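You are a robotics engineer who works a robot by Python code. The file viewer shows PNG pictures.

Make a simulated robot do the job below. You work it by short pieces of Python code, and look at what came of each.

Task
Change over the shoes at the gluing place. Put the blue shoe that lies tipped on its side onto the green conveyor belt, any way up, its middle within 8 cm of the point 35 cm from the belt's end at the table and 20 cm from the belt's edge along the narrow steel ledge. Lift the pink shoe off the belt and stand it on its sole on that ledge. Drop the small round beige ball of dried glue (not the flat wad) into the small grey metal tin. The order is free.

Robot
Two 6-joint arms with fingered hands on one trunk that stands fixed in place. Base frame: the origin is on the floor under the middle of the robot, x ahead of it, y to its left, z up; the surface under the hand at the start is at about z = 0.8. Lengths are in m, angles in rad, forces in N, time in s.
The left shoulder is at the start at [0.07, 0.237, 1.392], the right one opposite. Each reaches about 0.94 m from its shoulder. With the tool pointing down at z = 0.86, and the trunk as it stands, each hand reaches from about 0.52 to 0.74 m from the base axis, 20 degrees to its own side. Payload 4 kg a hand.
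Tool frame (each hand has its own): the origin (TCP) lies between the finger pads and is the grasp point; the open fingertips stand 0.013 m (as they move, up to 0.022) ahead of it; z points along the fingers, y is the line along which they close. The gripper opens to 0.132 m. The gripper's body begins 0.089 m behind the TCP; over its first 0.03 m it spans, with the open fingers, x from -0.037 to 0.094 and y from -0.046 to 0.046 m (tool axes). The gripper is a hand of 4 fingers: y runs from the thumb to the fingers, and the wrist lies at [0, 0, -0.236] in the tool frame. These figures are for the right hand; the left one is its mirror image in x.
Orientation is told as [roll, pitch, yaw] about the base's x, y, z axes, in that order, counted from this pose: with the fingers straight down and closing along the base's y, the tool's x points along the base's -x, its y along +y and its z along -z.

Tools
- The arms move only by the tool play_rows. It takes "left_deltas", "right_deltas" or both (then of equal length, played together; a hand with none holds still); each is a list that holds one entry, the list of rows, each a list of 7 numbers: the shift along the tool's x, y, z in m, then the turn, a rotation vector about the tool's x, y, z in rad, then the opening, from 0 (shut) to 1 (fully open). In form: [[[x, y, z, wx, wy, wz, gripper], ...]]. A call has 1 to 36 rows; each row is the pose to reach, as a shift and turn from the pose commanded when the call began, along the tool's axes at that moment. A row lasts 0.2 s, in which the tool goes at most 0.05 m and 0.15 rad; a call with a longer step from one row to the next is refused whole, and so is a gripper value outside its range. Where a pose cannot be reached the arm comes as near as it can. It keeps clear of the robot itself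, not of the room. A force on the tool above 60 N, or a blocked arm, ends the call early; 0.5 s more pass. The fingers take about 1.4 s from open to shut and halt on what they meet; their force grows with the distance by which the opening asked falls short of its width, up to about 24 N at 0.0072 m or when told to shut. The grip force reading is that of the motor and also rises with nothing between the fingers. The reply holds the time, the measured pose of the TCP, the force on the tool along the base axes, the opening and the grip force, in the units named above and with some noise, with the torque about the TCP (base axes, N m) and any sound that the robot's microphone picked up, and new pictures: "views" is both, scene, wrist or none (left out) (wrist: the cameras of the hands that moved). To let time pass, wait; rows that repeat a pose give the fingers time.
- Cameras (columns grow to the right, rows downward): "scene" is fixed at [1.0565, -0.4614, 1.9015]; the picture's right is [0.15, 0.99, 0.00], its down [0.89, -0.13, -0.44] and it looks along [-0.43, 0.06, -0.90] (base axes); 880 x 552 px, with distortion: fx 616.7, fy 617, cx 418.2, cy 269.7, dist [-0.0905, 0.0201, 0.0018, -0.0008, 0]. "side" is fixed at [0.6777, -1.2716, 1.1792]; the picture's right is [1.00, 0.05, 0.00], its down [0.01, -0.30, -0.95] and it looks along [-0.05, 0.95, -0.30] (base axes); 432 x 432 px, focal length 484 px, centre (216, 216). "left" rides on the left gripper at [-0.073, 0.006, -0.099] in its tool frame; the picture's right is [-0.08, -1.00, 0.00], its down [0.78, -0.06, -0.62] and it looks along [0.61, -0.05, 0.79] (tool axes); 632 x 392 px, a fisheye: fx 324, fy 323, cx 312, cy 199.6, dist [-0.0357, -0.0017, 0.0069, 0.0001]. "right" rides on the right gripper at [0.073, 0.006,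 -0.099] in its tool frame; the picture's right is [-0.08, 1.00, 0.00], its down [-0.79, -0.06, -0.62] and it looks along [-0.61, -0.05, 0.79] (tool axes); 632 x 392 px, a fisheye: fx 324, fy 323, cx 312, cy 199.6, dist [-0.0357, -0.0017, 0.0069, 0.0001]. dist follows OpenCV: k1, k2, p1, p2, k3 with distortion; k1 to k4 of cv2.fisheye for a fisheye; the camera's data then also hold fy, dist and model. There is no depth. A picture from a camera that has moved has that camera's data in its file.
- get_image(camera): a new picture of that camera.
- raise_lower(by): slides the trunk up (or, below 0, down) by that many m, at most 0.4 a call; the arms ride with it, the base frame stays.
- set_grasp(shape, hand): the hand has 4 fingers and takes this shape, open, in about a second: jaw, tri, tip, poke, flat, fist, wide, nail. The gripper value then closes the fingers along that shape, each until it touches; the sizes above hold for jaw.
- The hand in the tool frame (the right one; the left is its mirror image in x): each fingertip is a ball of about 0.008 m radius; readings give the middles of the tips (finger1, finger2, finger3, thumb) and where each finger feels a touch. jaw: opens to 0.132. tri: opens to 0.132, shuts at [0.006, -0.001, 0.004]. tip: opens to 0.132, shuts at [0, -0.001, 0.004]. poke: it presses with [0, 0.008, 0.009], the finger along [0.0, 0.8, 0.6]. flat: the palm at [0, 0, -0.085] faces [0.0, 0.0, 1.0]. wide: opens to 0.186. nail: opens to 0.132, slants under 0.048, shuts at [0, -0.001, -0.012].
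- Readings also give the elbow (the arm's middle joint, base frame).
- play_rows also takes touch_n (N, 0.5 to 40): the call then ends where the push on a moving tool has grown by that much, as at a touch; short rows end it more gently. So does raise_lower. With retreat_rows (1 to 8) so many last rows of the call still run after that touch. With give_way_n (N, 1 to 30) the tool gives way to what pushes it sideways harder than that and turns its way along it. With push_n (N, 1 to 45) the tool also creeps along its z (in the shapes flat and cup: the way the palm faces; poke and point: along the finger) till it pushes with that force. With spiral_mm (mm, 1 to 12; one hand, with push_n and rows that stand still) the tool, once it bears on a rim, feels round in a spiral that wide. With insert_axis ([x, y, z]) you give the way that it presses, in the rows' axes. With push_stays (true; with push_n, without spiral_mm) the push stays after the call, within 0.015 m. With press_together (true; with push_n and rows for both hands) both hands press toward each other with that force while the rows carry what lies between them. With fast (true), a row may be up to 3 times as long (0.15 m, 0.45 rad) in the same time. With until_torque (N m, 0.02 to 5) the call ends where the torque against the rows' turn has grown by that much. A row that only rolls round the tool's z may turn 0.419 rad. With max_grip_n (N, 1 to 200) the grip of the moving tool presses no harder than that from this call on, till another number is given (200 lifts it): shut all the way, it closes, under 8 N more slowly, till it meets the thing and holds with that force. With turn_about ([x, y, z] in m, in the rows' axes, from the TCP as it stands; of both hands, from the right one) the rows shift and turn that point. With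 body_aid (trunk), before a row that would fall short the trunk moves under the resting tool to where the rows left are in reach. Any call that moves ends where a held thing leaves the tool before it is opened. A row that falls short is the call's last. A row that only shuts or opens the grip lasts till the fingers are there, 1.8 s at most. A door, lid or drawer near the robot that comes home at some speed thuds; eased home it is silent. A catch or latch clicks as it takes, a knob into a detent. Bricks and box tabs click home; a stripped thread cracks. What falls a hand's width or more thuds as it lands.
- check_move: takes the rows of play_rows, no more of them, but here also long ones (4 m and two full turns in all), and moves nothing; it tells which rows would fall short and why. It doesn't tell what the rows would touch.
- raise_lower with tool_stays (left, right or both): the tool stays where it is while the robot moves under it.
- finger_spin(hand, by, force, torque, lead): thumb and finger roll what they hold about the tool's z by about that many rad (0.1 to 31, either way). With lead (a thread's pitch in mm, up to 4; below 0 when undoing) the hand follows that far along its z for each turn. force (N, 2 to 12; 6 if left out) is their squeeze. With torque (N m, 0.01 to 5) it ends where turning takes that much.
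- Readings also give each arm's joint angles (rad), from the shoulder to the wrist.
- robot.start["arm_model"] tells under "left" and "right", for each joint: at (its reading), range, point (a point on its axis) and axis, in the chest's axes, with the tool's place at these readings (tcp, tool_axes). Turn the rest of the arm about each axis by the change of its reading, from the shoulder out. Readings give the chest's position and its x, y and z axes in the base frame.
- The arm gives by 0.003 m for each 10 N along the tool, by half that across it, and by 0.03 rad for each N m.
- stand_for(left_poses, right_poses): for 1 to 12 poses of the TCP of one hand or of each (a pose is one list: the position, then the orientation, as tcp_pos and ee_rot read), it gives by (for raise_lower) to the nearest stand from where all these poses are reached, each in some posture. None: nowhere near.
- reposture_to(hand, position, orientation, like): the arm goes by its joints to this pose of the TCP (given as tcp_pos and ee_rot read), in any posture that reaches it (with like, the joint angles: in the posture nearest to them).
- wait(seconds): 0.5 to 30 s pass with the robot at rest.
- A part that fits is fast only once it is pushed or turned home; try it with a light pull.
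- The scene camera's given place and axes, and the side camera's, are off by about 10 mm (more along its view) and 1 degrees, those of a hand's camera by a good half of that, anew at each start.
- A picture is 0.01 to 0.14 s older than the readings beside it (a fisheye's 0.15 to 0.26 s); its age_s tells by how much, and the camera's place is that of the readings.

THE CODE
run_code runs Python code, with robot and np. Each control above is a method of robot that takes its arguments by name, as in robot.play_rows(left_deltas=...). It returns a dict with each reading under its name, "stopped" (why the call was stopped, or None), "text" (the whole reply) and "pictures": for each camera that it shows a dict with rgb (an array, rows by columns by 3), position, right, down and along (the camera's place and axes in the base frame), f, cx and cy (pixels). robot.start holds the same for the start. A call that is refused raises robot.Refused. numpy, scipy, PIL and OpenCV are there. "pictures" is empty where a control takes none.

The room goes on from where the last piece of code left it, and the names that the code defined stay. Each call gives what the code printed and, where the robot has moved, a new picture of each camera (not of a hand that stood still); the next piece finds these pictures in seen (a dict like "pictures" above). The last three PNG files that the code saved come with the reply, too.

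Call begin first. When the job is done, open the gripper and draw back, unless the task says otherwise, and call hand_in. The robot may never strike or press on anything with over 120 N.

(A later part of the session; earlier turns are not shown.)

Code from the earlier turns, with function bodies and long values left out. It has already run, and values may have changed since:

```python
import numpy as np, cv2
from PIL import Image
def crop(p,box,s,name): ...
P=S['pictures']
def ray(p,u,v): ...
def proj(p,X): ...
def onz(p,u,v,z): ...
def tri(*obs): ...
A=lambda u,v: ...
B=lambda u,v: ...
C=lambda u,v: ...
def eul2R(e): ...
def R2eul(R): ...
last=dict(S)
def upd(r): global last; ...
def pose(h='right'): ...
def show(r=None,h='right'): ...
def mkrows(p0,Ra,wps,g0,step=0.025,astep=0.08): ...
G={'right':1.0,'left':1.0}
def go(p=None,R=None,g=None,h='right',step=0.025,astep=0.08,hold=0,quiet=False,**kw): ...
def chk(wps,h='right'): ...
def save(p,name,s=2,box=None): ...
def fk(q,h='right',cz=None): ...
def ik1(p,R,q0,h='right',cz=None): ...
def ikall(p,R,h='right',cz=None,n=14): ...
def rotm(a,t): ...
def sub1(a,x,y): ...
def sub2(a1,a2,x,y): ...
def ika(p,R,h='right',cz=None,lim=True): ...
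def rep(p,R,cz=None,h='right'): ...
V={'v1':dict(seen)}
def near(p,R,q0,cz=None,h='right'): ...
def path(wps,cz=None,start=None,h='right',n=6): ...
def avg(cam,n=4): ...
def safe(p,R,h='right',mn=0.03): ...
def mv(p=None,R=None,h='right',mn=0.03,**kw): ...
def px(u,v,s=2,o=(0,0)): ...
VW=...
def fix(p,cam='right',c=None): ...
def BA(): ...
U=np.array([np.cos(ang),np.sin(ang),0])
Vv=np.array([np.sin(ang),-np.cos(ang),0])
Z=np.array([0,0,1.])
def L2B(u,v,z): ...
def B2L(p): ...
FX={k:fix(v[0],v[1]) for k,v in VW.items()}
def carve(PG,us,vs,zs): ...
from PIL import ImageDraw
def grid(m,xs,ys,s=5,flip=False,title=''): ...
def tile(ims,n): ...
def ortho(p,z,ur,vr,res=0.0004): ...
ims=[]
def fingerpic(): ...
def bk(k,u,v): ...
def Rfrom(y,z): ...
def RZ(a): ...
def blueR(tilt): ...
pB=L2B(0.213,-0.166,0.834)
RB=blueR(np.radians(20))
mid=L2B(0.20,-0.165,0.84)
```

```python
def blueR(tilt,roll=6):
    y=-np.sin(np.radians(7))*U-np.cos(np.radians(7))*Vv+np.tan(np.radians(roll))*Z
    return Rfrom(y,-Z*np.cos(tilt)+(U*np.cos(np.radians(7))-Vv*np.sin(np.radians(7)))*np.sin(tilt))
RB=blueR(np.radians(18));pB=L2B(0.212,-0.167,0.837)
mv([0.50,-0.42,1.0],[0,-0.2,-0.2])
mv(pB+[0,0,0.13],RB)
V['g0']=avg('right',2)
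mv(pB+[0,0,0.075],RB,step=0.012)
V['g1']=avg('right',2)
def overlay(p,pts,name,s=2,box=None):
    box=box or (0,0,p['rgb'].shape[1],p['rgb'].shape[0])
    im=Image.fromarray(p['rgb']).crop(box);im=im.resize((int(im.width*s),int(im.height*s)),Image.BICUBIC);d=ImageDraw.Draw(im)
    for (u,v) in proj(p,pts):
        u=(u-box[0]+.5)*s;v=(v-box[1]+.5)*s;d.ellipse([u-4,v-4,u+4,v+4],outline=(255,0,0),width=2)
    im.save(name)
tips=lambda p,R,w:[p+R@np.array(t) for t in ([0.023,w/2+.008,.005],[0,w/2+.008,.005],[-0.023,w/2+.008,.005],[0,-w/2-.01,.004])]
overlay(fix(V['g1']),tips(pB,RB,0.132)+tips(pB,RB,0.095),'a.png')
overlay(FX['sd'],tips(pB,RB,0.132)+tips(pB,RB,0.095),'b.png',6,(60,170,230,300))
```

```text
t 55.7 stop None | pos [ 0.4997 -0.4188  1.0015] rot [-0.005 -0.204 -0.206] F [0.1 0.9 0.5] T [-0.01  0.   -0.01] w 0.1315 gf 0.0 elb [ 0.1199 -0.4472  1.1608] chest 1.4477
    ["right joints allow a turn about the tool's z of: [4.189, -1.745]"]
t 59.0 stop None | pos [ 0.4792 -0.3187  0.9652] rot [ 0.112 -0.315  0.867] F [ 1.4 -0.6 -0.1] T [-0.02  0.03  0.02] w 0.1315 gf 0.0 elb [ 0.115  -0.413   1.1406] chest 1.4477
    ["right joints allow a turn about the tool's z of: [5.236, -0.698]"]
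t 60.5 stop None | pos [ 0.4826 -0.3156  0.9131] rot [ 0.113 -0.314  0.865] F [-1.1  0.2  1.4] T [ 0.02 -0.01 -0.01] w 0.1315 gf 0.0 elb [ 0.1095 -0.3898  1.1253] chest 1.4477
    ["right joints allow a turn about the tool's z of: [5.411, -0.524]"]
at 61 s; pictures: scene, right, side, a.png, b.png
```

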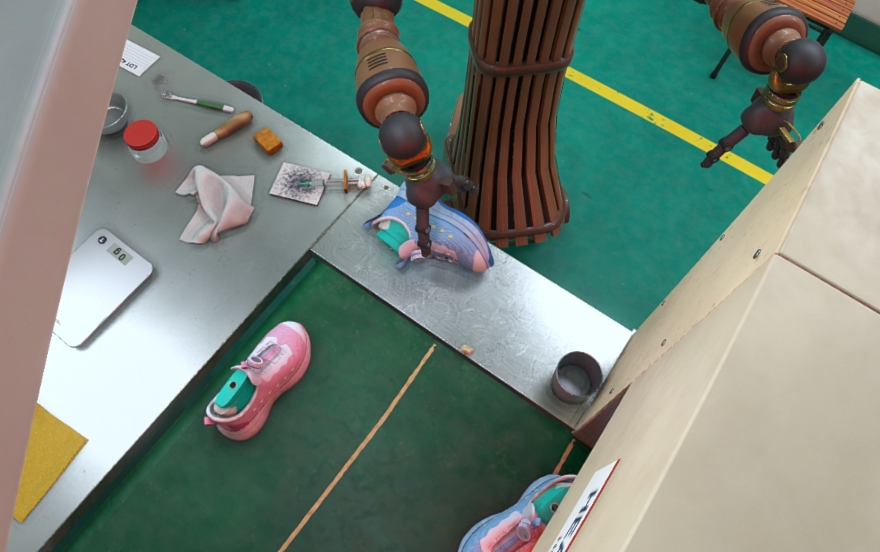

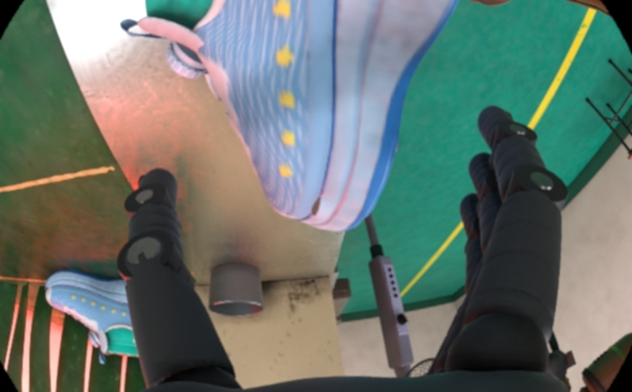

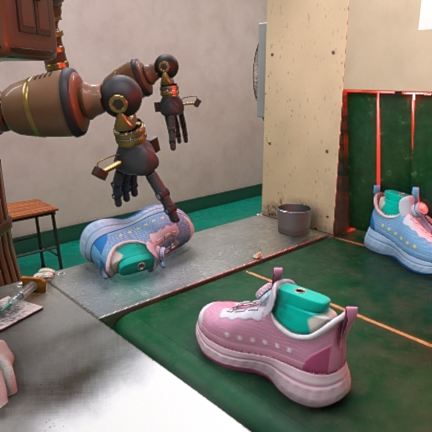

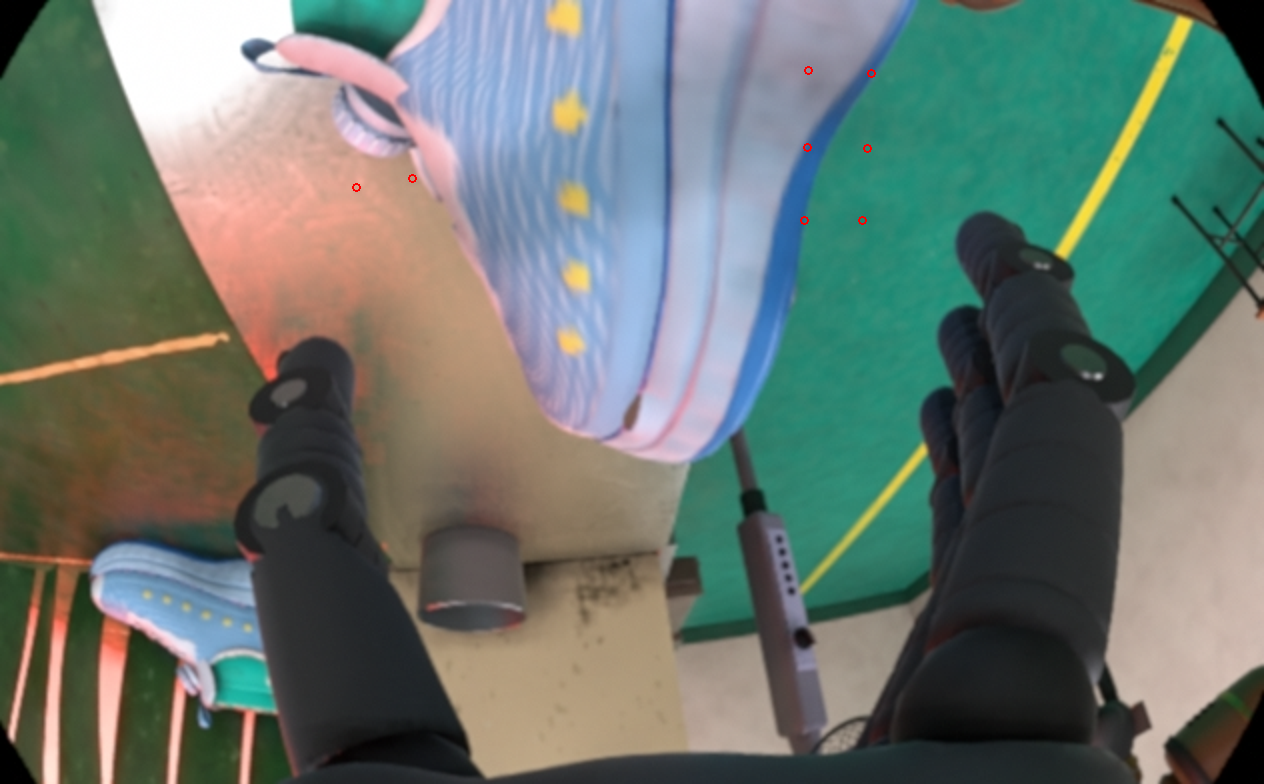

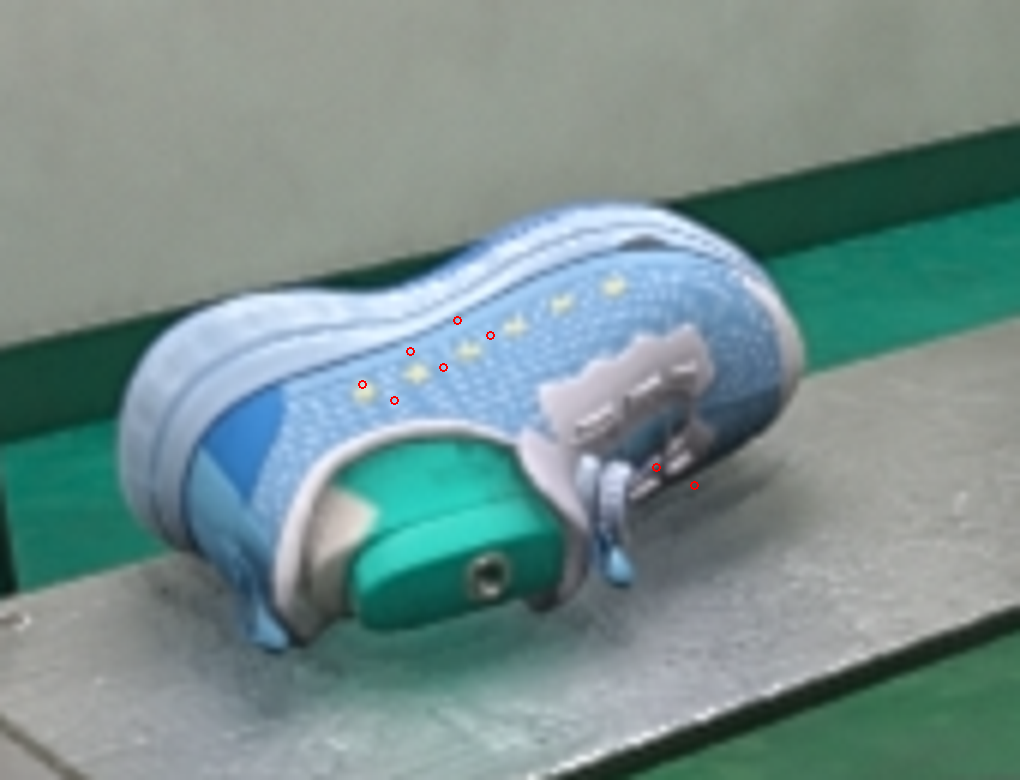

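```python
show(upd(robot.wait(seconds=1)))
mv(pB,RB,step=0.005,touch_n=4)
print(B2L(pose()[0]))
```

```text
t 61.5 stop None | pos [ 0.4828 -0.3155  0.9129] rot [ 0.113 -0.314  0.865] F [ 0.1  0.2 -0.4] T [-0.03  0.    0.  ] w 0.1315 gf 0.2 elb [ 0.1112 -0.387   1.1284] chest 1.4477
t 65.3 stop stopped in row 16 (right hand): the force on the tool changed by as much as was asked; the commanded pose now lies on the row's line, as far along as the tool got | pos [ 0.4804 -0.3165  0.8449] rot [ 0.115 -0.314  0.864] F [-0.7  1.1  1. ] T [-0.05  0.08 -0.04] w 0.1316 gf 0.0 elb [ 0.1122 -0.3671  1.1171] chest 1.4477
    ["right joints allow a turn about the tool's z of: [5.411, -0.349]", "stopped in row 16 (right hand): the force on the tool changed by as much as was asked; the commanded pose now lies on the row's line, as far along as the tool got"]
[ 0.2119 -0.1673  0.8449]
at 65 s; pictures: scene, right, side
```

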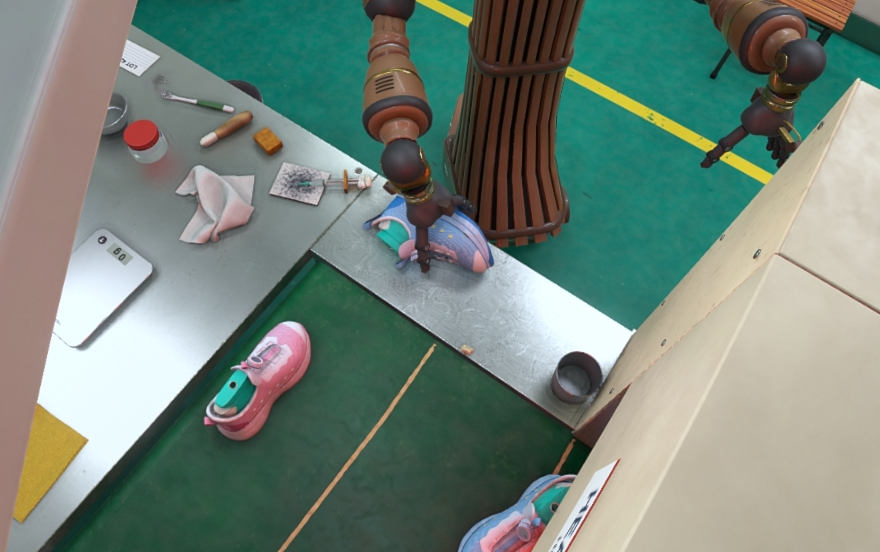

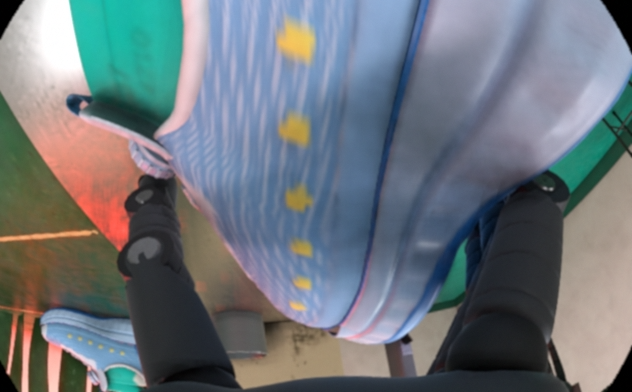

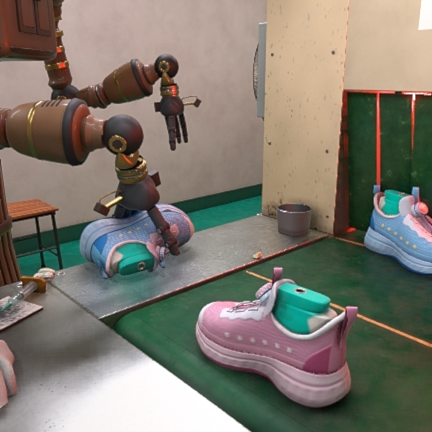

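```python
print(last['text'])
mv(L2B(0.212,-0.1715,0.845),RB,step=0.005)
mv(L2B(0.212,-0.1715,0.839),RB,step=0.002,touch_n=3)
p,R=pose();print(B2L(p))
rows=[[0,0,0,0,0,0,g] for g in (0.92,0.85,0.8,0.75,0.7,0.6,0.3,0,0,0)]
r=upd(robot.play_rows(right_deltas=[rows]));G['right']=0;print(r['text'])
```

```text
clock: 65.3
left_tcp_pos: [0.46, 0.2798, 0.9599]
left_ee_rot: [0.005, -0.101, -0.001]
left_ft_force: [0.1, 0.1, 0.5]
left_ft_torque: [0.0, -0.06, 0.02]
left_grip_width: 0.1319
left_finger_force: 0.1
left_shape: jaw
left_fingertips: [[-0.0232, 0.074, 0.0047], [0.0001, 0.0744, 0.0055], [0.0232, 0.0746, 0.0047], [0.0005, -0.0761, 0.0044]]
left_joint angles: [0.021, 0.161, 0.0, 1.941, 0.164, -1.855, 1.63]
left_elbow: [0.1091, 0.2936, 1.0953]
right_tcp_pos: [0.4804, -0.3165, 0.8449]
right_ee_rot: [0.115, -0.314, 0.864]
right_ft_force: [-0.7, 1.1, 1.0]
right_ft_torque: [-0.05, 0.08, -0.04]
right_grip_width: 0.1316
right_finger_force: 0.0
right_shape: jaw
right_fingertips: [[0.0233, 0.0754, 0.0052], [-0.0003, 0.0729, 0.0047], [-0.0232, 0.074, 0.005], [-0.0005, -0.0759, 0.0041]]
right_touch: [[0.0271, 0.0511, -0.0469], -, -, -]
right_joint angles: [0.038, 0.368, 0.0, 1.473, 0.688, -1.421, -2.52]
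right_elbow: [0.1122, -0.3671, 1.1171]
right joints allow a turn about the tool's z of: [5.411, -0.349]
trunk travel left (down, up): [-0.931, 0.009]
chest position: [0.0004, -0.0002, 1.4477]
chest axes: [[1.0, 0.0, -0.0002], [0.0, 1.0, 0.0], [0.0002, 0.0, 1.0]]
stopped in row 16 (right hand): the force on the tool changed by as much as was asked; the commanded pose now lies on the row's line, as far along as the tool got
t 66.0 stop None | pos [ 0.4774 -0.3143  0.8445] rot [ 0.105 -0.316  0.866] F [ 0.   0.1 -0.4] T [0.   0.01 0.  ] w 0.1316 gf 0.0 elb [ 0.1114 -0.3661  1.113 ] chest 1.4477
    ["right joints allow a turn about the tool's z of: [5.411, -0.349]"]
t 67.4 stop stopped in row 3 (right hand): the force on the tool changed by as much as was asked; the commanded pose now lies on the row's line, as far along as the tool got | pos [ 0.477 -0.314  0.84 ] rot [ 0.106 -0.313  0.864] F [-1.   2.9  2.5] T [-0.13  0.1  -0.13] w 0.1316 gf 0.0 elb [ 0.1108 -0.3614  1.115 ] chest 1.4479
    ["right joints allow a turn about the tool's z of: [5.411, -0.349]", "stopped in row 3 (right hand): the force on the tool changed by as much as was asked; the commanded pose now lies on the row's line, as far along as the tool got"]
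[ 0.2112 -0.1715  0.84  ]
clock: 72.7
left_tcp_pos: [0.4612, 0.2796, 0.959]
left_ee_rot: [0.005, -0.099, -0.001]
left_ft_force: [-0.1, 0.6, -0.6]
left_mean force: [0.0, 0.07, 0.05]
left_ft_torque: [-0.01, -0.02, -0.01]
left_grip_width: 0.1319
left_finger_force: 0.1
left_shape: jaw
left_fingertips: [[-0.0232, 0.074, 0.0047], [0.0001, 0.0744, 0.0055], [0.0232, 0.0746, 0.0047], [0.0005, -0.0761, 0.0044]]
left_joint angles: [0.021, 0.161, 0.0, 1.941, 0.164, -1.855, 1.63]
left_elbow: [0.1089, 0.2926, 1.0904]
right_tcp_pos: [0.4783, -0.3122, 0.8379]
right_ee_rot: [0.113, -0.314, 0.864]
right_ft_force: [2.1, 0.0, -0.1]
right_mean force: [0.56, 0.45, 0.89]
right_ft_torque: [0.11, 0.22, -0.02]
right_grip_width: 0.0841
right_finger_force: 17.3
right_shape: jaw
right_fingertips: [[0.0232, 0.0527, 0.0052], [0.0001, 0.049, 0.0061], [-0.0228, 0.0459, 0.0062], [-0.0006, -0.0515, 0.0043]]
right_touch: [[0.0253, 0.0463, 0.0044], [0.0007, 0.0425, 0.0055], [-0.0209, 0.0399, 0.0063], [0.0002, -0.0458, -0.0158]]
right_joint angles: [0.031, 0.36, 0.0, 1.471, 0.681, -1.408, -2.524]
right_elbow: [0.1137, -0.3646, 1.1159]
right joints allow a turn about the tool's z of: [5.411, -0.349]
trunk travel left (down, up): [-0.931, 0.009]
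chest position: [0.0021, -0.0003, 1.4485]
chest axes: [[1.0, 0.0, -0.0008], [0.0, 1.0, 0.0002], [0.0008, -0.0002, 1.0]]
at 73 s; pictures: scene, right, side
```

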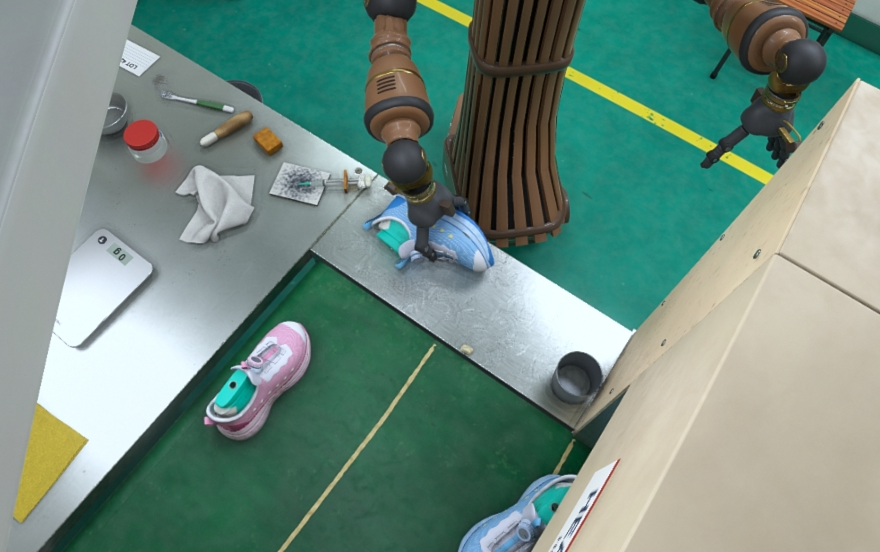

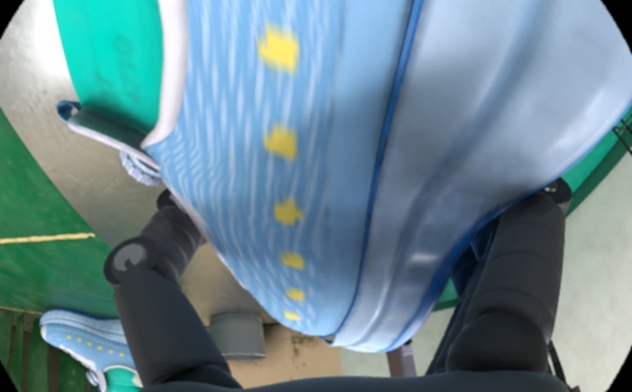

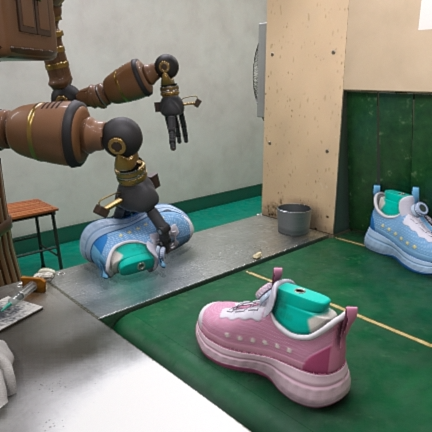

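```python
def touch(): print('touch',last['text'].split('right_touch:')[1].split('\n')[0] if 'right_touch' in last['text'] else None,'| meanF',last.get('right_mean force'))
pG,RG=pose()
mv(pG+[0,0,0.025]+0.005*Vv,RG,step=0.004,hold=4);touch()
V['l1']=avg('right',1)
show(upd(robot.wait(seconds=1.5)));touch()
```

```text
t 75.6 stop None | pos [ 0.48   -0.3181  0.8651] rot [ 0.114 -0.315  0.864] F [-0.5 -0.9 -8.2] T [ 0.14 -0.14 -0.02] w 0.084 gf 23.8 elb [ 0.1125 -0.3744  1.1197] chest 1.4485
    ["right joints allow a turn about the tool's z of: [5.411, -0.524]"]
touch  [[0.025, 0.048, 0.0058], [0.0007, 0.0442, 0.0065], [-0.0213, 0.0408, 0.0056], [0.0003, -0.0432, -0.0008]] | meanF [0.29, -0.1, -8.0]
t 77.1 stop None | pos [ 0.4801 -0.3181  0.8651] rot [ 0.112 -0.315  0.864] F [-0.4  0.5 -7.5] T [ 0.15 -0.17  0.03] w 0.084 gf 24.0 elb [ 0.1125 -0.3744  1.1197] chest 1.4485
touch  [[0.0246, 0.0482, 0.0059], [0.0016, 0.0445, 0.0057], [-0.0204, 0.0411, 0.0059], [0.0006, -0.0444, -0.0015]] | meanF [-0.01, -0.2, -8.11]
at 77 s; pictures: scene, right, side
```

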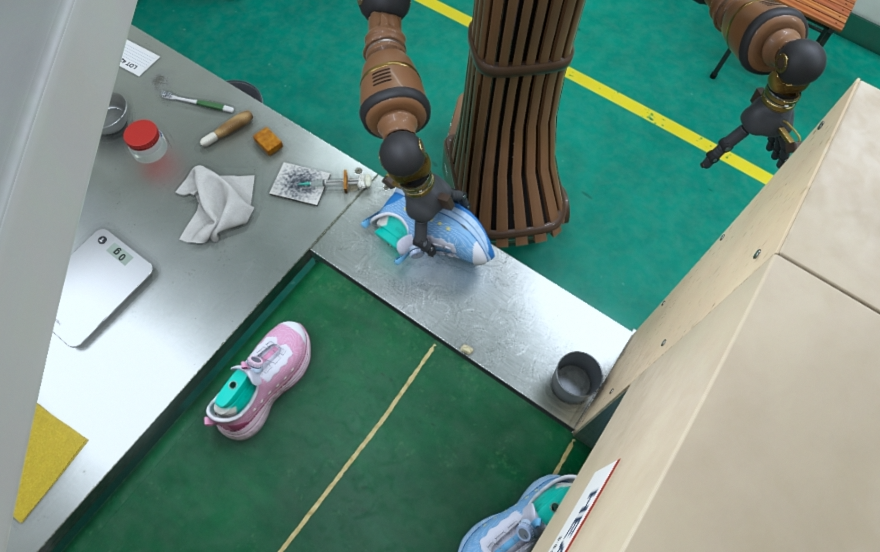

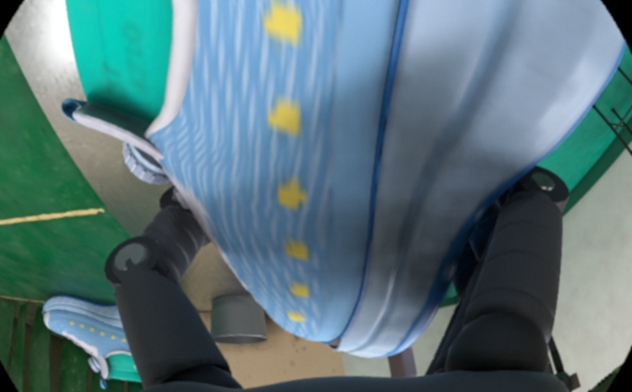

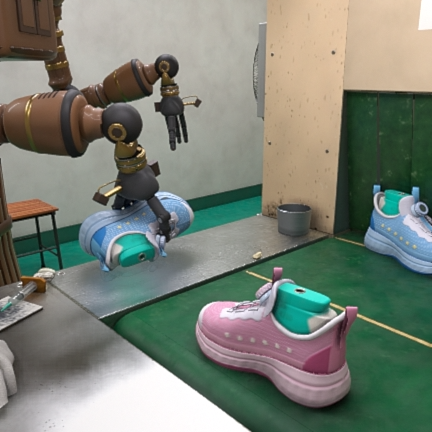

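```python
def stars(p):
    im=p['rgb'].astype(int);m=((im[...,1]-im[...,2]>25)&(im[...,0]>150)&(im[...,1]>150)).astype(np.uint8);m[:,:220]=0;m[:,360:]=0
    n,l,st,c=cv2.connectedComponentsWithStats(m);return np.array([c[i] for i in range(1,n) if st[i,4]>40]).round(1)
print(stars(V['l1']).tolist());print(stars(seen['right']).tolist())
Q=RZ(np.radians(-58))
for t,cz in [(18,1.3),(18,1.2),(28,1.2),(28,1.15),(32,1.15),(32,1.12)]:
    R=Q@blueR(np.radians(t))
    for v in np.arange(0.22,0.08,-0.005):
        p=L2B(0.372,v,0.845);o=[x for x in ika(p,R,cz=cz) if x[0][5]<0 and x[0][3]>0.25]
        if o: print(t,cz,'v',round(v,3),o[0][0].round(2),fk(o[0][0],cz=cz)[2][3]);break
```

```text
[[282.9, 22.2], [284.6, 116.7], [300.2, 291.7], [295.3, 316.5], [251.3, 377.0]]
[[282.9, 22.2], [284.4, 116.5], [301.3, 292.3], [295.2, 316.6]]
18 1.3 v 0.1 [ 1.02  0.25  0.    0.4   0.29 -1.14 -1.72] [ 0.3824 -0.3275  1.145 ]
18 1.2 v 0.135 [ 1.23  0.29  0.    0.29  0.25 -1.23 -1.75] [ 0.4048 -0.3391  1.1141]
28 1.2 v 0.17 [ 1.14  0.32  0.    0.4   0.33 -1.1  -1.78] [ 0.3926 -0.3505  1.0866]
28 1.15 v 0.18 [ 1.21  0.33  0.    0.4   0.31 -1.17 -1.77] [ 0.3991 -0.3542  1.0615]
32 1.15 v 0.195 [ 1.21  0.34  0.    0.39  0.34 -1.09 -1.8 ] [ 0.3971 -0.3582  1.0598]
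32 1.12 v 0.2 [ 1.26  0.35  0.    0.37  0.33 -1.12 -1.8 ] [ 0.401  -0.3598  1.0475]
at 77 s; pictures: none, as the robot has not moved
```

```python
def Rb(t,dy): return RZ(np.radians(dy))@blueR(np.radians(t))
W=[(L2B(0.21,-0.14,0.905),Rb(18,0)),(L2B(0.29,0.0,0.905),Rb(18,-35)),(L2B(0.33,0.07,0.905),Rb(22,-58))]
path(W[:2])
for cz in (1.448,1.35,1.25,1.2,1.13):
    print(cz)
    for p,R in W[1:]+[(L2B(0.36,0.13,0.90),Rb(26,-58))]:
        q,m=near(p,R,np.array([.8,.3,0,1,.3,-1.4,-1.9]),cz);print('   ',None if q is None else (q.round(2),round(m,2),fk(q,cz=cz)[2][3].round(2)))
for p,R in W[:2]: mv(p,R,step=0.012,astep=0.04);touch()
```

```text
[ 0.4982 -0.3373  0.905 ] [ 0.11 -0.31  0.87] margins [0.52 0.53 0.51 0.5  0.49 0.48] q [ 0.08  0.45  0.    1.56  0.77 -1.53 -2.45] elb [ 0.13 -0.39  1.13]
[ 0.6535 -0.381   0.905 ] [ 0.11 -0.31  0.25] margins [0.5  0.53 0.56 0.6  0.64 0.69] q [ 0.48  0.34  0.    1.04  0.54 -1.32 -2.05] elb [ 0.26 -0.36  1.16]
1.448
    (array([ 0.48,  0.34,  0.  ,  1.05,  0.54, -1.32, -2.04]), np.float64(0.69), array([ 0.26, -0.36,  1.16]))
    (array([ 0.7 ,  0.28,  0.  ,  0.69,  0.37, -1.05, -1.71]), np.float64(0.66), array([ 0.32, -0.34,  1.21]))
    None
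1.35
    (array([ 0.49,  0.4 ,  0.  ,  1.3 ,  0.58, -1.56, -1.93]), np.float64(0.45), array([ 0.25, -0.38,  1.07]))
    (array([ 0.66,  0.33,  0.  ,  1.04,  0.38, -1.34, -1.61]), np.float64(0.67), array([ 0.3 , -0.35,  1.1 ]))
    (array([ 0.93,  0.3 ,  0.  ,  0.54,  0.36, -1.05, -1.75]), np.float64(0.5), array([ 0.36, -0.34,  1.17]))
1.25
    (array([ 0.58,  0.45,  0.  ,  1.45,  0.63, -1.77, -1.83]), np.float64(0.23), array([ 0.27, -0.39,  1.  ]))
    (array([ 0.73,  0.36,  0.  ,  1.22,  0.39, -1.58, -1.55]), np.float64(0.43), array([ 0.32, -0.36,  1.02]))
    (array([ 0.91,  0.33,  0.  ,  0.85,  0.35, -1.34, -1.66]), np.float64(0.67), array([ 0.36, -0.35,  1.07]))
1.2
    (array([ 0.65,  0.47,  0.  ,  1.49,  0.65, -1.88, -1.8 ]), np.float64(0.13), array([ 0.29, -0.4 ,  0.96]))
    (array([ 0.79,  0.37,  0.  ,  1.26,  0.4 , -1.68, -1.53]), np.float64(0.33), array([ 0.33, -0.37,  0.99]))
    (array([ 0.95,  0.34,  0.  ,  0.92,  0.35, -1.45, -1.63]), np.float64(0.56), array([ 0.36, -0.36,  1.03]))
1.13
    (array([ 0.77,  0.48,  0.  ,  1.51,  0.67, -2.01, -1.76]), np.float64(-0.0), array([ 0.32, -0.4 ,  0.92]))
    (array([ 0.89,  0.38,  0.  ,  1.29,  0.4 , -1.81, -1.52]), np.float64(0.19), array([ 0.35, -0.37,  0.95]))
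    (array([ 1.04,  0.35,  0.  ,  0.97,  0.33, -1.58, -1.62]), np.float64(0.43), array([ 0.38, -0.36,  0.99]))
t 78.4 stop None | pos [ 0.498  -0.3376  0.9053] rot [ 0.107 -0.314  0.866] F [ 0.1  1.  -8.6] T [ 0.18 -0.12  0.  ] w 0.084 gf 23.7 elb [ 0.1271 -0.3936  1.1308] chest 1.4486
    ["right joints allow a turn about the tool's z of: [5.411, -0.524]"]
touch  [[0.0254, 0.0465, 0.0056], [0.0004, 0.0436, 0.0047], [-0.0207, 0.0417, 0.0043], [0.0019, -0.0444, -0.0009]] | meanF [-0.01, -0.2, -8.11]
t 82.2 stop None | pos [ 0.6537 -0.3783  0.9044] rot [ 0.109 -0.31   0.261] F [ 1.1  0.3 -8.6] T [ 0.05 -0.23 -0.03] w 0.0838 gf 24.0 elb [ 0.2563 -0.3548  1.1657] chest 1.4486
    ["right joints allow a turn about the tool's z of: [5.061, -0.873]"]
touch  [[0.0243, 0.0467, 0.0054], [0.0006, 0.0441, 0.0067], [-0.0217, 0.041, 0.006], [0.0013, -0.0435, 0.0008]] | meanF [-0.01, -0.2, -8.11]
at 82 s; pictures: scene, right, side
```

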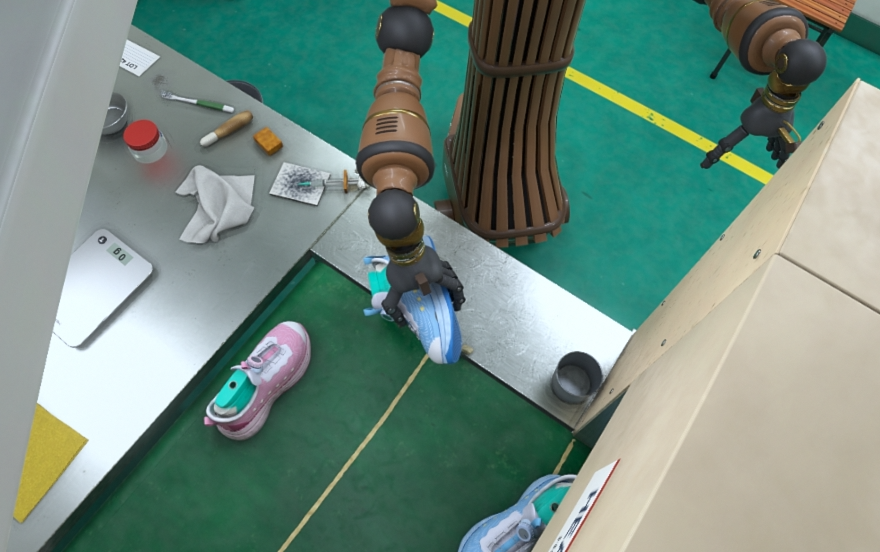

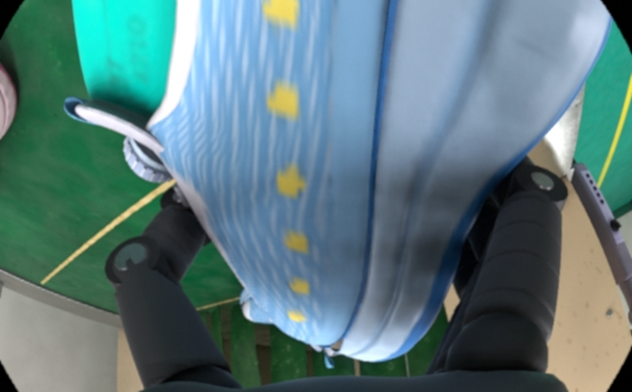

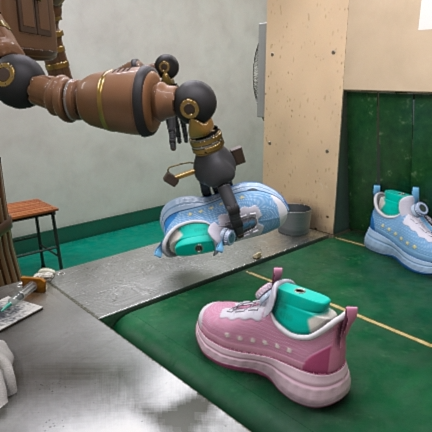

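```python
mv(L2B(0.335,0.08,0.90),Rb(18,-58),step=0.012,astep=0.04)
show(upd(robot.raise_lower(by=-0.29,tool_stays='right')));touch()
print(B2L(pose()[0]),last['right_joint angles'])
```

```text
Traceback (most recent call last):
  File "code27", line 2, in <module>
    mv(L2B(0.335,0.08,0.90),Rb(18,-58),step=0.012,astep=0.04)
    ~~^^^^^^^^^^^^^^^^^^^^^^^^^^^^^^^^^^^^^^^^^^^^^^^^^^^^^^^
  File "code11", line 11, in mv
    safe(p,R,h,mn);return go(p,R,h=h,**kw)
    ~~~~^^^^^^^^^^
  File "code11", line 6, in safe
    assert m>mn and np.abs(qq-q).max()<0.5,('bad path',t,m,qq)
           ^^^^^^^^^^^^^^^^^^^^^^^^^^^^^^^
AssertionError: ('bad path', np.float64(1.0), -9, None)
at 82 s; pictures: none, as the robot has not moved
```

```python
show(upd(robot.raise_lower(by=-0.14,tool_stays='right')))
mv(L2B(0.34,0.085,0.90),Rb(18,-58),step=0.012,astep=0.04)
show(upd(robot.raise_lower(by=-0.16,tool_stays='right')));touch()
print(B2L(pose()[0]),last['right_joint angles'])
```

```text
t 85.0 stop None | pos [ 0.6541 -0.3786  0.9048] rot [ 0.109 -0.312  0.261] F [-0.7  0.6 -7.6] T [ 0.07 -0.23  0.01] w 0.0833 gf 23.4 elb [ 0.2616 -0.3809  1.0426] chest 1.3078
t 88.3 stop None | pos [ 0.7492 -0.4059  0.9009] rot [ 0.108 -0.315 -0.146] F [-0.3 -0.6 -8.8] T [-0.04 -0.23  0.02] w 0.0829 gf 23.3 elb [ 0.3374 -0.347   1.0949] chest 1.3078
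    ["right joints allow a turn about the tool's z of: [4.538, -1.222]"]
t 91.4 stop None | pos [ 0.7496 -0.4056  0.9013] rot [ 0.108 -0.315 -0.146] F [-0.9 -0.5 -7.9] T [-0.04 -0.23  0.03] w 0.0828 gf 24.3 elb [ 0.3667 -0.3588  0.987 ] chest 1.1478
touch  [[0.0232, 0.0479, 0.006], [0.0016, 0.0435, 0.0064], [-0.0214, 0.0418, 0.0064], [0.0007, -0.0432, 0.0012]] | meanF [-0.01, -0.2, -8.11]
[0.3412 0.085  0.9013] [0.972, 0.347, 0.0, 1.096, 0.342, -1.77, -1.578]
at 91 s; pictures: scene, right, left, side
```

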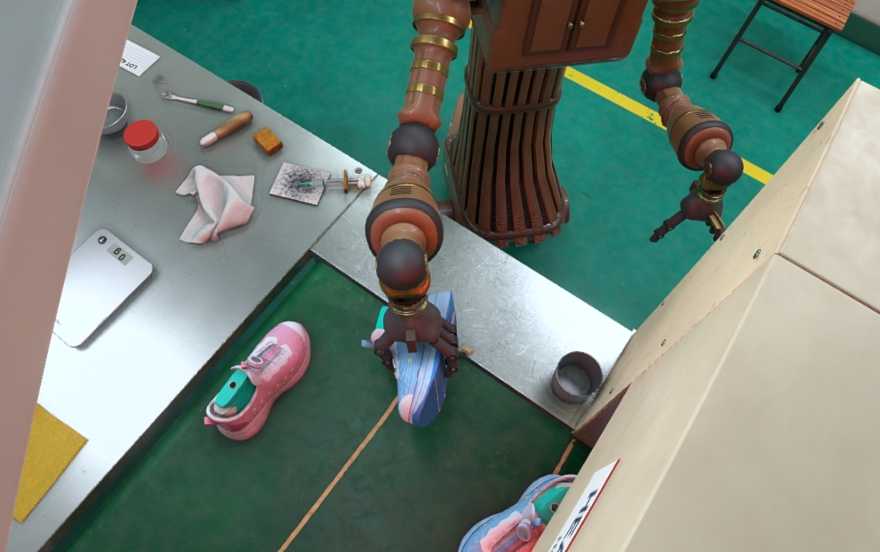

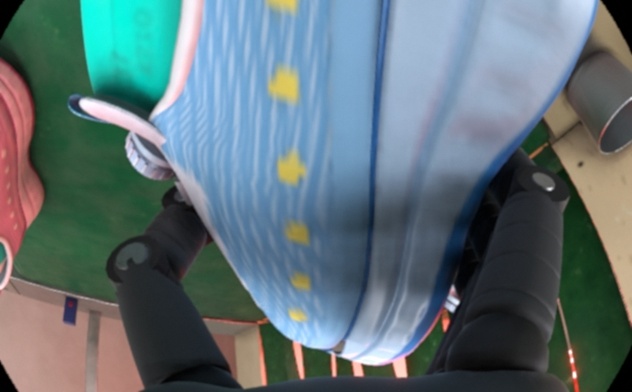

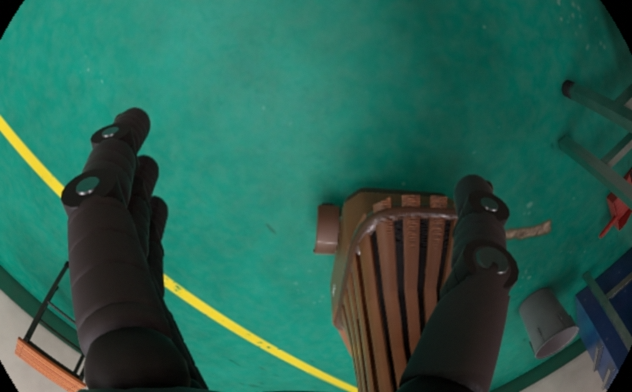

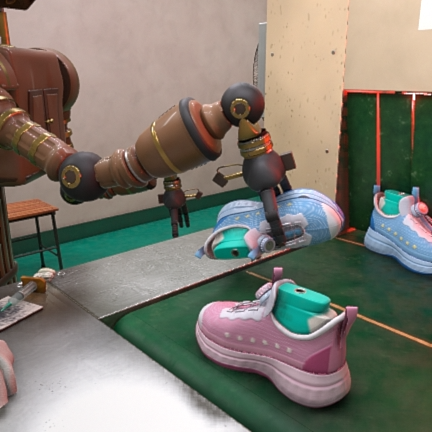

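```python
RP=Rb(29,-58);pP=L2B(0.368,0.187,0.89)
path([(pP,RP),(pP-[0,0,0.055],RP)])
mv(pP,RP,step=0.01,astep=0.03);touch()
mv(pP-[0,0,0.055],RP,step=0.004,touch_n=2.5);touch();print(B2L(pose()[0]))
```

```text
[ 0.8402 -0.4595  0.89  ] [ 0.12 -0.51 -0.17] margins [0.31 0.38 0.46 0.54 0.61 0.45] q [ 1.24  0.35  0.    0.49  0.31 -1.26 -1.76] elb [ 0.4  -0.36  1.07]
[ 0.8402 -0.4595  0.835 ] [ 0.12 -0.51 -0.17] margins [0.44 0.42 0.4  0.37 0.34 0.3 ] q [ 1.24  0.34  0.    0.33  0.32 -1.11 -1.8 ] elb [ 0.4  -0.36  1.07]
t 94.2 stop None | pos [ 0.8393 -0.4606  0.8883] rot [ 0.125 -0.499 -0.175] F [-0.1 -0.2 -9. ] T [-0.05 -0.21  0.  ] w 0.0829 gf 23.4 elb [ 0.3984 -0.361   1.0695] chest 1.1478
    ["right joints allow a turn about the tool's z of: [4.712, -1.222]"]
touch  [[0.024, 0.0467, 0.0063], [0.0012, 0.0433, 0.0061], [-0.0209, 0.0409, 0.0061], [0.0004, -0.0429, 0.0016]] | meanF [-0.01, -0.2, -8.11]
t 96.0 stop stopped in row 7 (right hand): the force on the tool changed by as much as was asked; the commanded pose now lies on the row's line, as far along as the tool got | pos [ 0.8397 -0.4618  0.8707] rot [ 0.125 -0.501 -0.173] F [ 0.   0.8 -7. ] T [-0.07 -0.17  0.04] w 0.0829 gf 24.6 elb [ 0.4018 -0.3568  1.0659] chest 1.1478
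    ["right joints allow a turn about the tool's z of: [4.712, -1.222]", "stopped in row 7 (right hand): the force on the tool changed by as much as was asked; the commanded pose now lies on the row's line, as far along as the tool got"]
touch  [[0.0238, 0.0463, 0.0062], [0.0004, 0.0447, 0.006], [-0.0206, 0.0419, 0.006], [0.0002, -0.0434, 0.0006]] | meanF [-0.01, -0.2, -8.11]
[0.366  0.1883 0.8707]
at 96 s; pictures: scene, right, side
```

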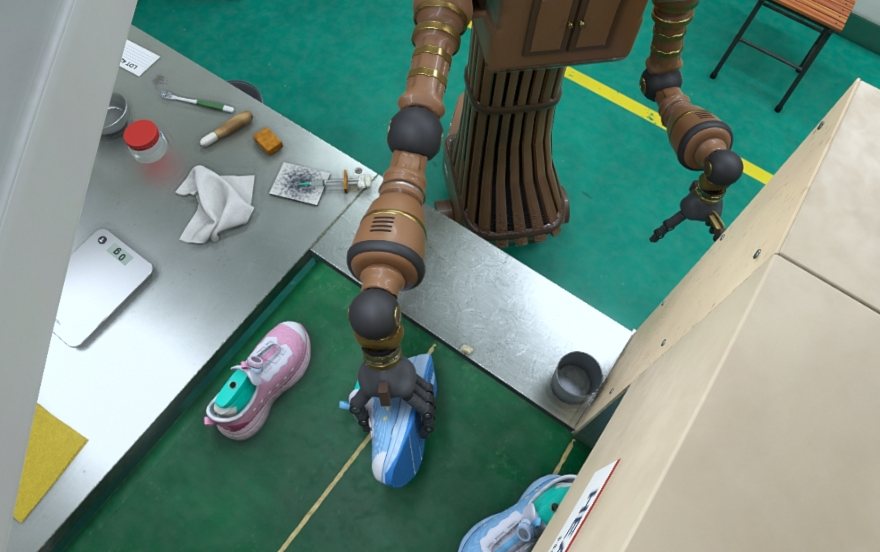

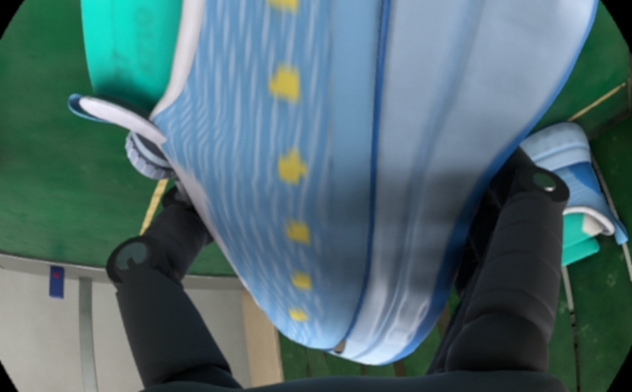

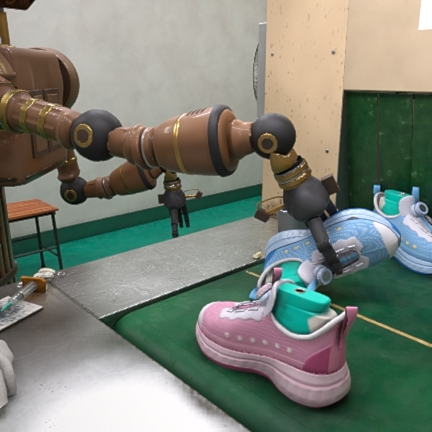

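```python
p,R=pose();fw=np.array([np.cos(-0.23),np.sin(-0.23),0])
path([(p+0.004*fw-[0,0,0.04],R)])
mv(p+0.004*fw-[0,0,0.04],R,step=0.004,touch_n=9,mn=0.0);touch();print(B2L(pose()[0]))
show(upd(robot.wait(seconds=0.6)));touch()
```

```text
[ 0.8436 -0.4627  0.8307] [ 0.13 -0.5  -0.17] margins [ 0.36  0.31  0.25 -9.   -9.   -9.  ] q [ 1.28  0.34  0.    0.29  0.32 -1.12 -1.81] elb [ 0.4  -0.36  1.08]
Traceback (most recent call last):
  File "code30", line 4, in <module>
    mv(p+0.004*fw-[0,0,0.04],R,step=0.004,touch_n=9,mn=0.0);touch();print(B2L(pose()[0]))
    ~~^^^^^^^^^^^^^^^^^^^^^^^^^^^^^^^^^^^^^^^^^^^^^^^^^^^^^
  File "code11", line 11, in mv
    safe(p,R,h,mn);return go(p,R,h=h,**kw)
    ~~~~^^^^^^^^^^
  File "code11", line 6, in safe
    assert m>mn and np.abs(qq-q).max()<0.5,('bad path',t,m,qq)
           ^^^^^^^^^^^^^^^^^^^^^^^^^^^^^^^
AssertionError: ('bad path', np.float64(0.6666666666666666), -9, None)
at 96 s; pictures: none, as the robot has not moved
```

```python
path([(p-0.003*fw-[0,0,0.04],R)])
mv(p-0.003*fw-[0,0,0.04],R,step=0.004,touch_n=9,mn=0.0);touch();print(B2L(pose()[0]))
show(upd(robot.wait(seconds=0.6)));touch()
```

```text
[ 0.8368 -0.4611  0.8307] [ 0.13 -0.5  -0.17] margins [0.39 0.38 0.37 0.36 0.35 0.33] q [ 1.21  0.35  0.    0.37  0.34 -1.13 -1.8 ] elb [ 0.4  -0.36  1.06]
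t 97.4 stop stopped in row 5 (right hand): the force on the tool changed by as much as was asked; the commanded pose now lies on the row's line, as far along as the tool got | pos [ 0.8397 -0.4618  0.8656] rot [ 0.119 -0.501 -0.171] F [ 0.2  0.4 -4.9] T [-0.03  0.03 -0.02] w 0.0828 gf 23.3 elb [ 0.3982 -0.3578  1.0672] chest 1.1477
    ["right joints allow a turn about the tool's z of: [4.712, -1.222]", "stopped in row 5 (right hand): the force on the tool changed by as much as was asked; the commanded pose now lies on the row's line, as far along as the tool got"]
touch  [[0.0235, 0.0468, 0.0049], [0.0013, 0.0449, 0.0059], [-0.0214, 0.0422, 0.0073], [0.0009, -0.0429, 0.0017]] | meanF [-0.01, -0.2, -8.11]
[0.366  0.1883 0.8656]
t 98.0 stop None | pos [ 0.8393 -0.4615  0.8659] rot [ 0.119 -0.503 -0.168] F [ 2.3 -0.9 -3.8] T [-0.13  0.05  0.02] w 0.0828 gf 24.2 elb [ 0.3943 -0.3581  1.0628] chest 1.1478
touch  [[0.0247, 0.0481, 0.005], [0.0011, 0.0451, 0.0058], [-0.0216, 0.0425, 0.0059], [0.0008, -0.0433, 0.0007]] | meanF [2.18, -0.2, -4.59]
at 98 s; pictures: scene, right, side
```

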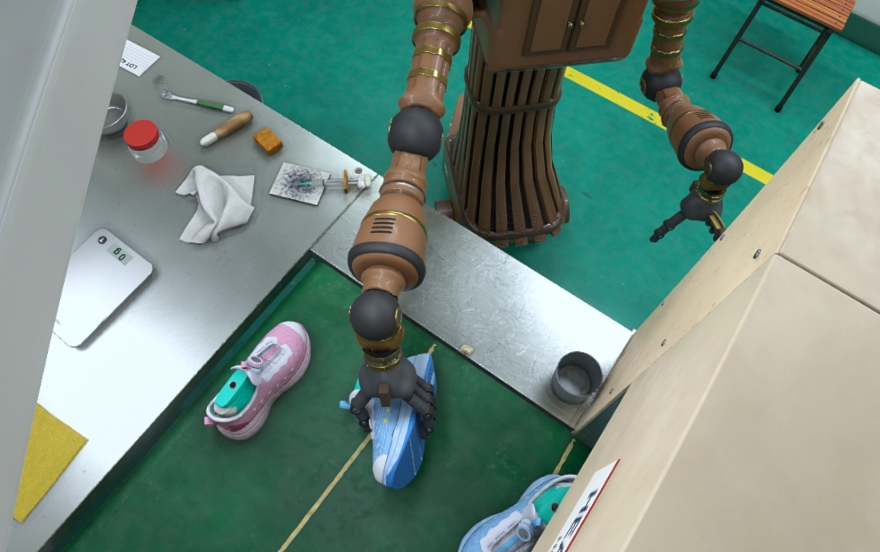

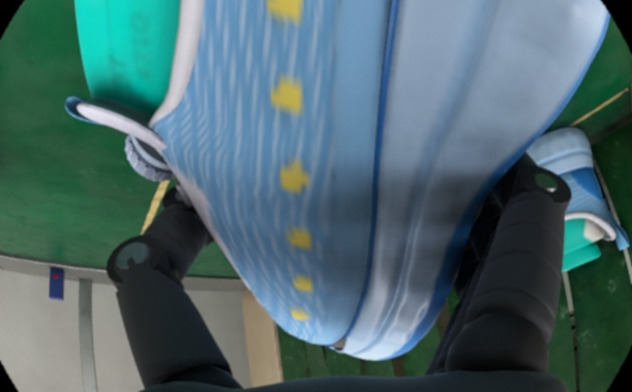

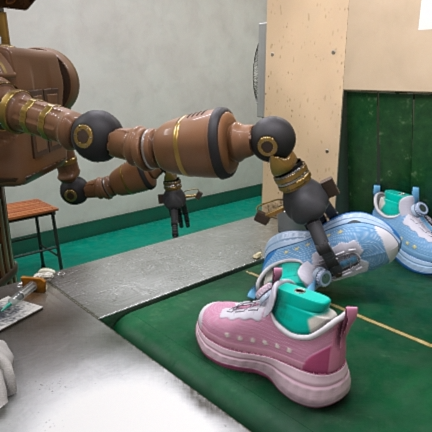

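```python
p,R=pose();pe=p.copy()
mv(p+[0,0,0.01],R,step=0.004,quiet=True)
mv(p+[0,0,0.01]-0.024*fw,R,step=0.005,quiet=True)
mv(p-0.024*fw,R,step=0.004);touch()
for df,dz in [(0.007,0.011),(0.013,0.022),(0.017,0.032)]:
    r=mv(pe-0.024*fw+df*fw-[0,0,dz],R,step=0.003,hold=2,mn=0.0);touch()
    if r['right_mean force'][2]>4: break
print(B2L(pose()[0]))
```

```text
t 101.3 stop None | pos [ 0.8156 -0.4558  0.8677] rot [ 0.109 -0.497 -0.168] F [ 2.2 -0.2 -3.3] T [-0.08  0.02  0.03] w 0.083 gf 23.5 elb [ 0.3781 -0.3635  1.0111] chest 1.1479
    ["right joints allow a turn about the tool's z of: [4.712, -1.222]"]
touch  [[0.0234, 0.0463, 0.0047], [0.0011, 0.0454, 0.0057], [-0.0219, 0.0418, 0.0061], [0.0008, -0.0421, 0.0015]] | meanF [2.18, -0.2, -4.59]
t 102.8 stop None | pos [ 0.8229 -0.4572  0.8578] rot [ 0.12  -0.489 -0.162] F [ 3.   0.9 -0.6] T [-0.11  0.41 -0.04] w 0.0821 gf 23.3 elb [ 0.3829 -0.3628  1.0279] chest 1.1477
    ["right joints allow a turn about the tool's z of: [4.712, -1.222]"]
touch  [[0.0237, 0.0482, 0.0051], [0.0007, 0.0454, 0.0045], [-0.021, 0.0424, 0.0049], [0.0006, -0.043, 0.0015]] | meanF [2.84, 0.06, -1.36]
t 104.5 stop None | pos [ 0.8293 -0.458   0.8464] rot [ 0.121 -0.494 -0.171] F [3.  0.1 4.5] T [ 0.19  0.8  -0.06] w 0.0815 gf 24.1 elb [ 0.3874 -0.3638  1.0341] chest 1.1468
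    ["right joints allow a turn about the tool's z of: [4.712, -1.222]"]
touch  [[0.0238, 0.0484, 0.0041], [0.0011, 0.0447, 0.0052], [-0.0207, 0.0428, 0.0054], [0.0001, -0.0427, 0.002]] | meanF [2.66, 0.87, 3.31]
t 106.0 stop None | pos [ 0.8301 -0.4596  0.8437] rot [ 0.141 -0.49  -0.181] F [ 5.5  0.9 14. ] T [ 0.74  1.48 -0.32] w 0.0813 gf 23.9 elb [ 0.3954 -0.3623  1.046 ] chest 1.1472
    ["right joints allow a turn about the tool's z of: [4.712, -1.222]"]
touch  [[0.0259, 0.0516, -0.053], [0.0011, 0.0448, 0.0043], [-0.0206, 0.0412, 0.0056], [0.0007, -0.0421, 0.0013]] | meanF [5.7, -0.32, 14.26]
[0.3607 0.18   0.8437]
at 106 s; pictures: scene, right, side
```

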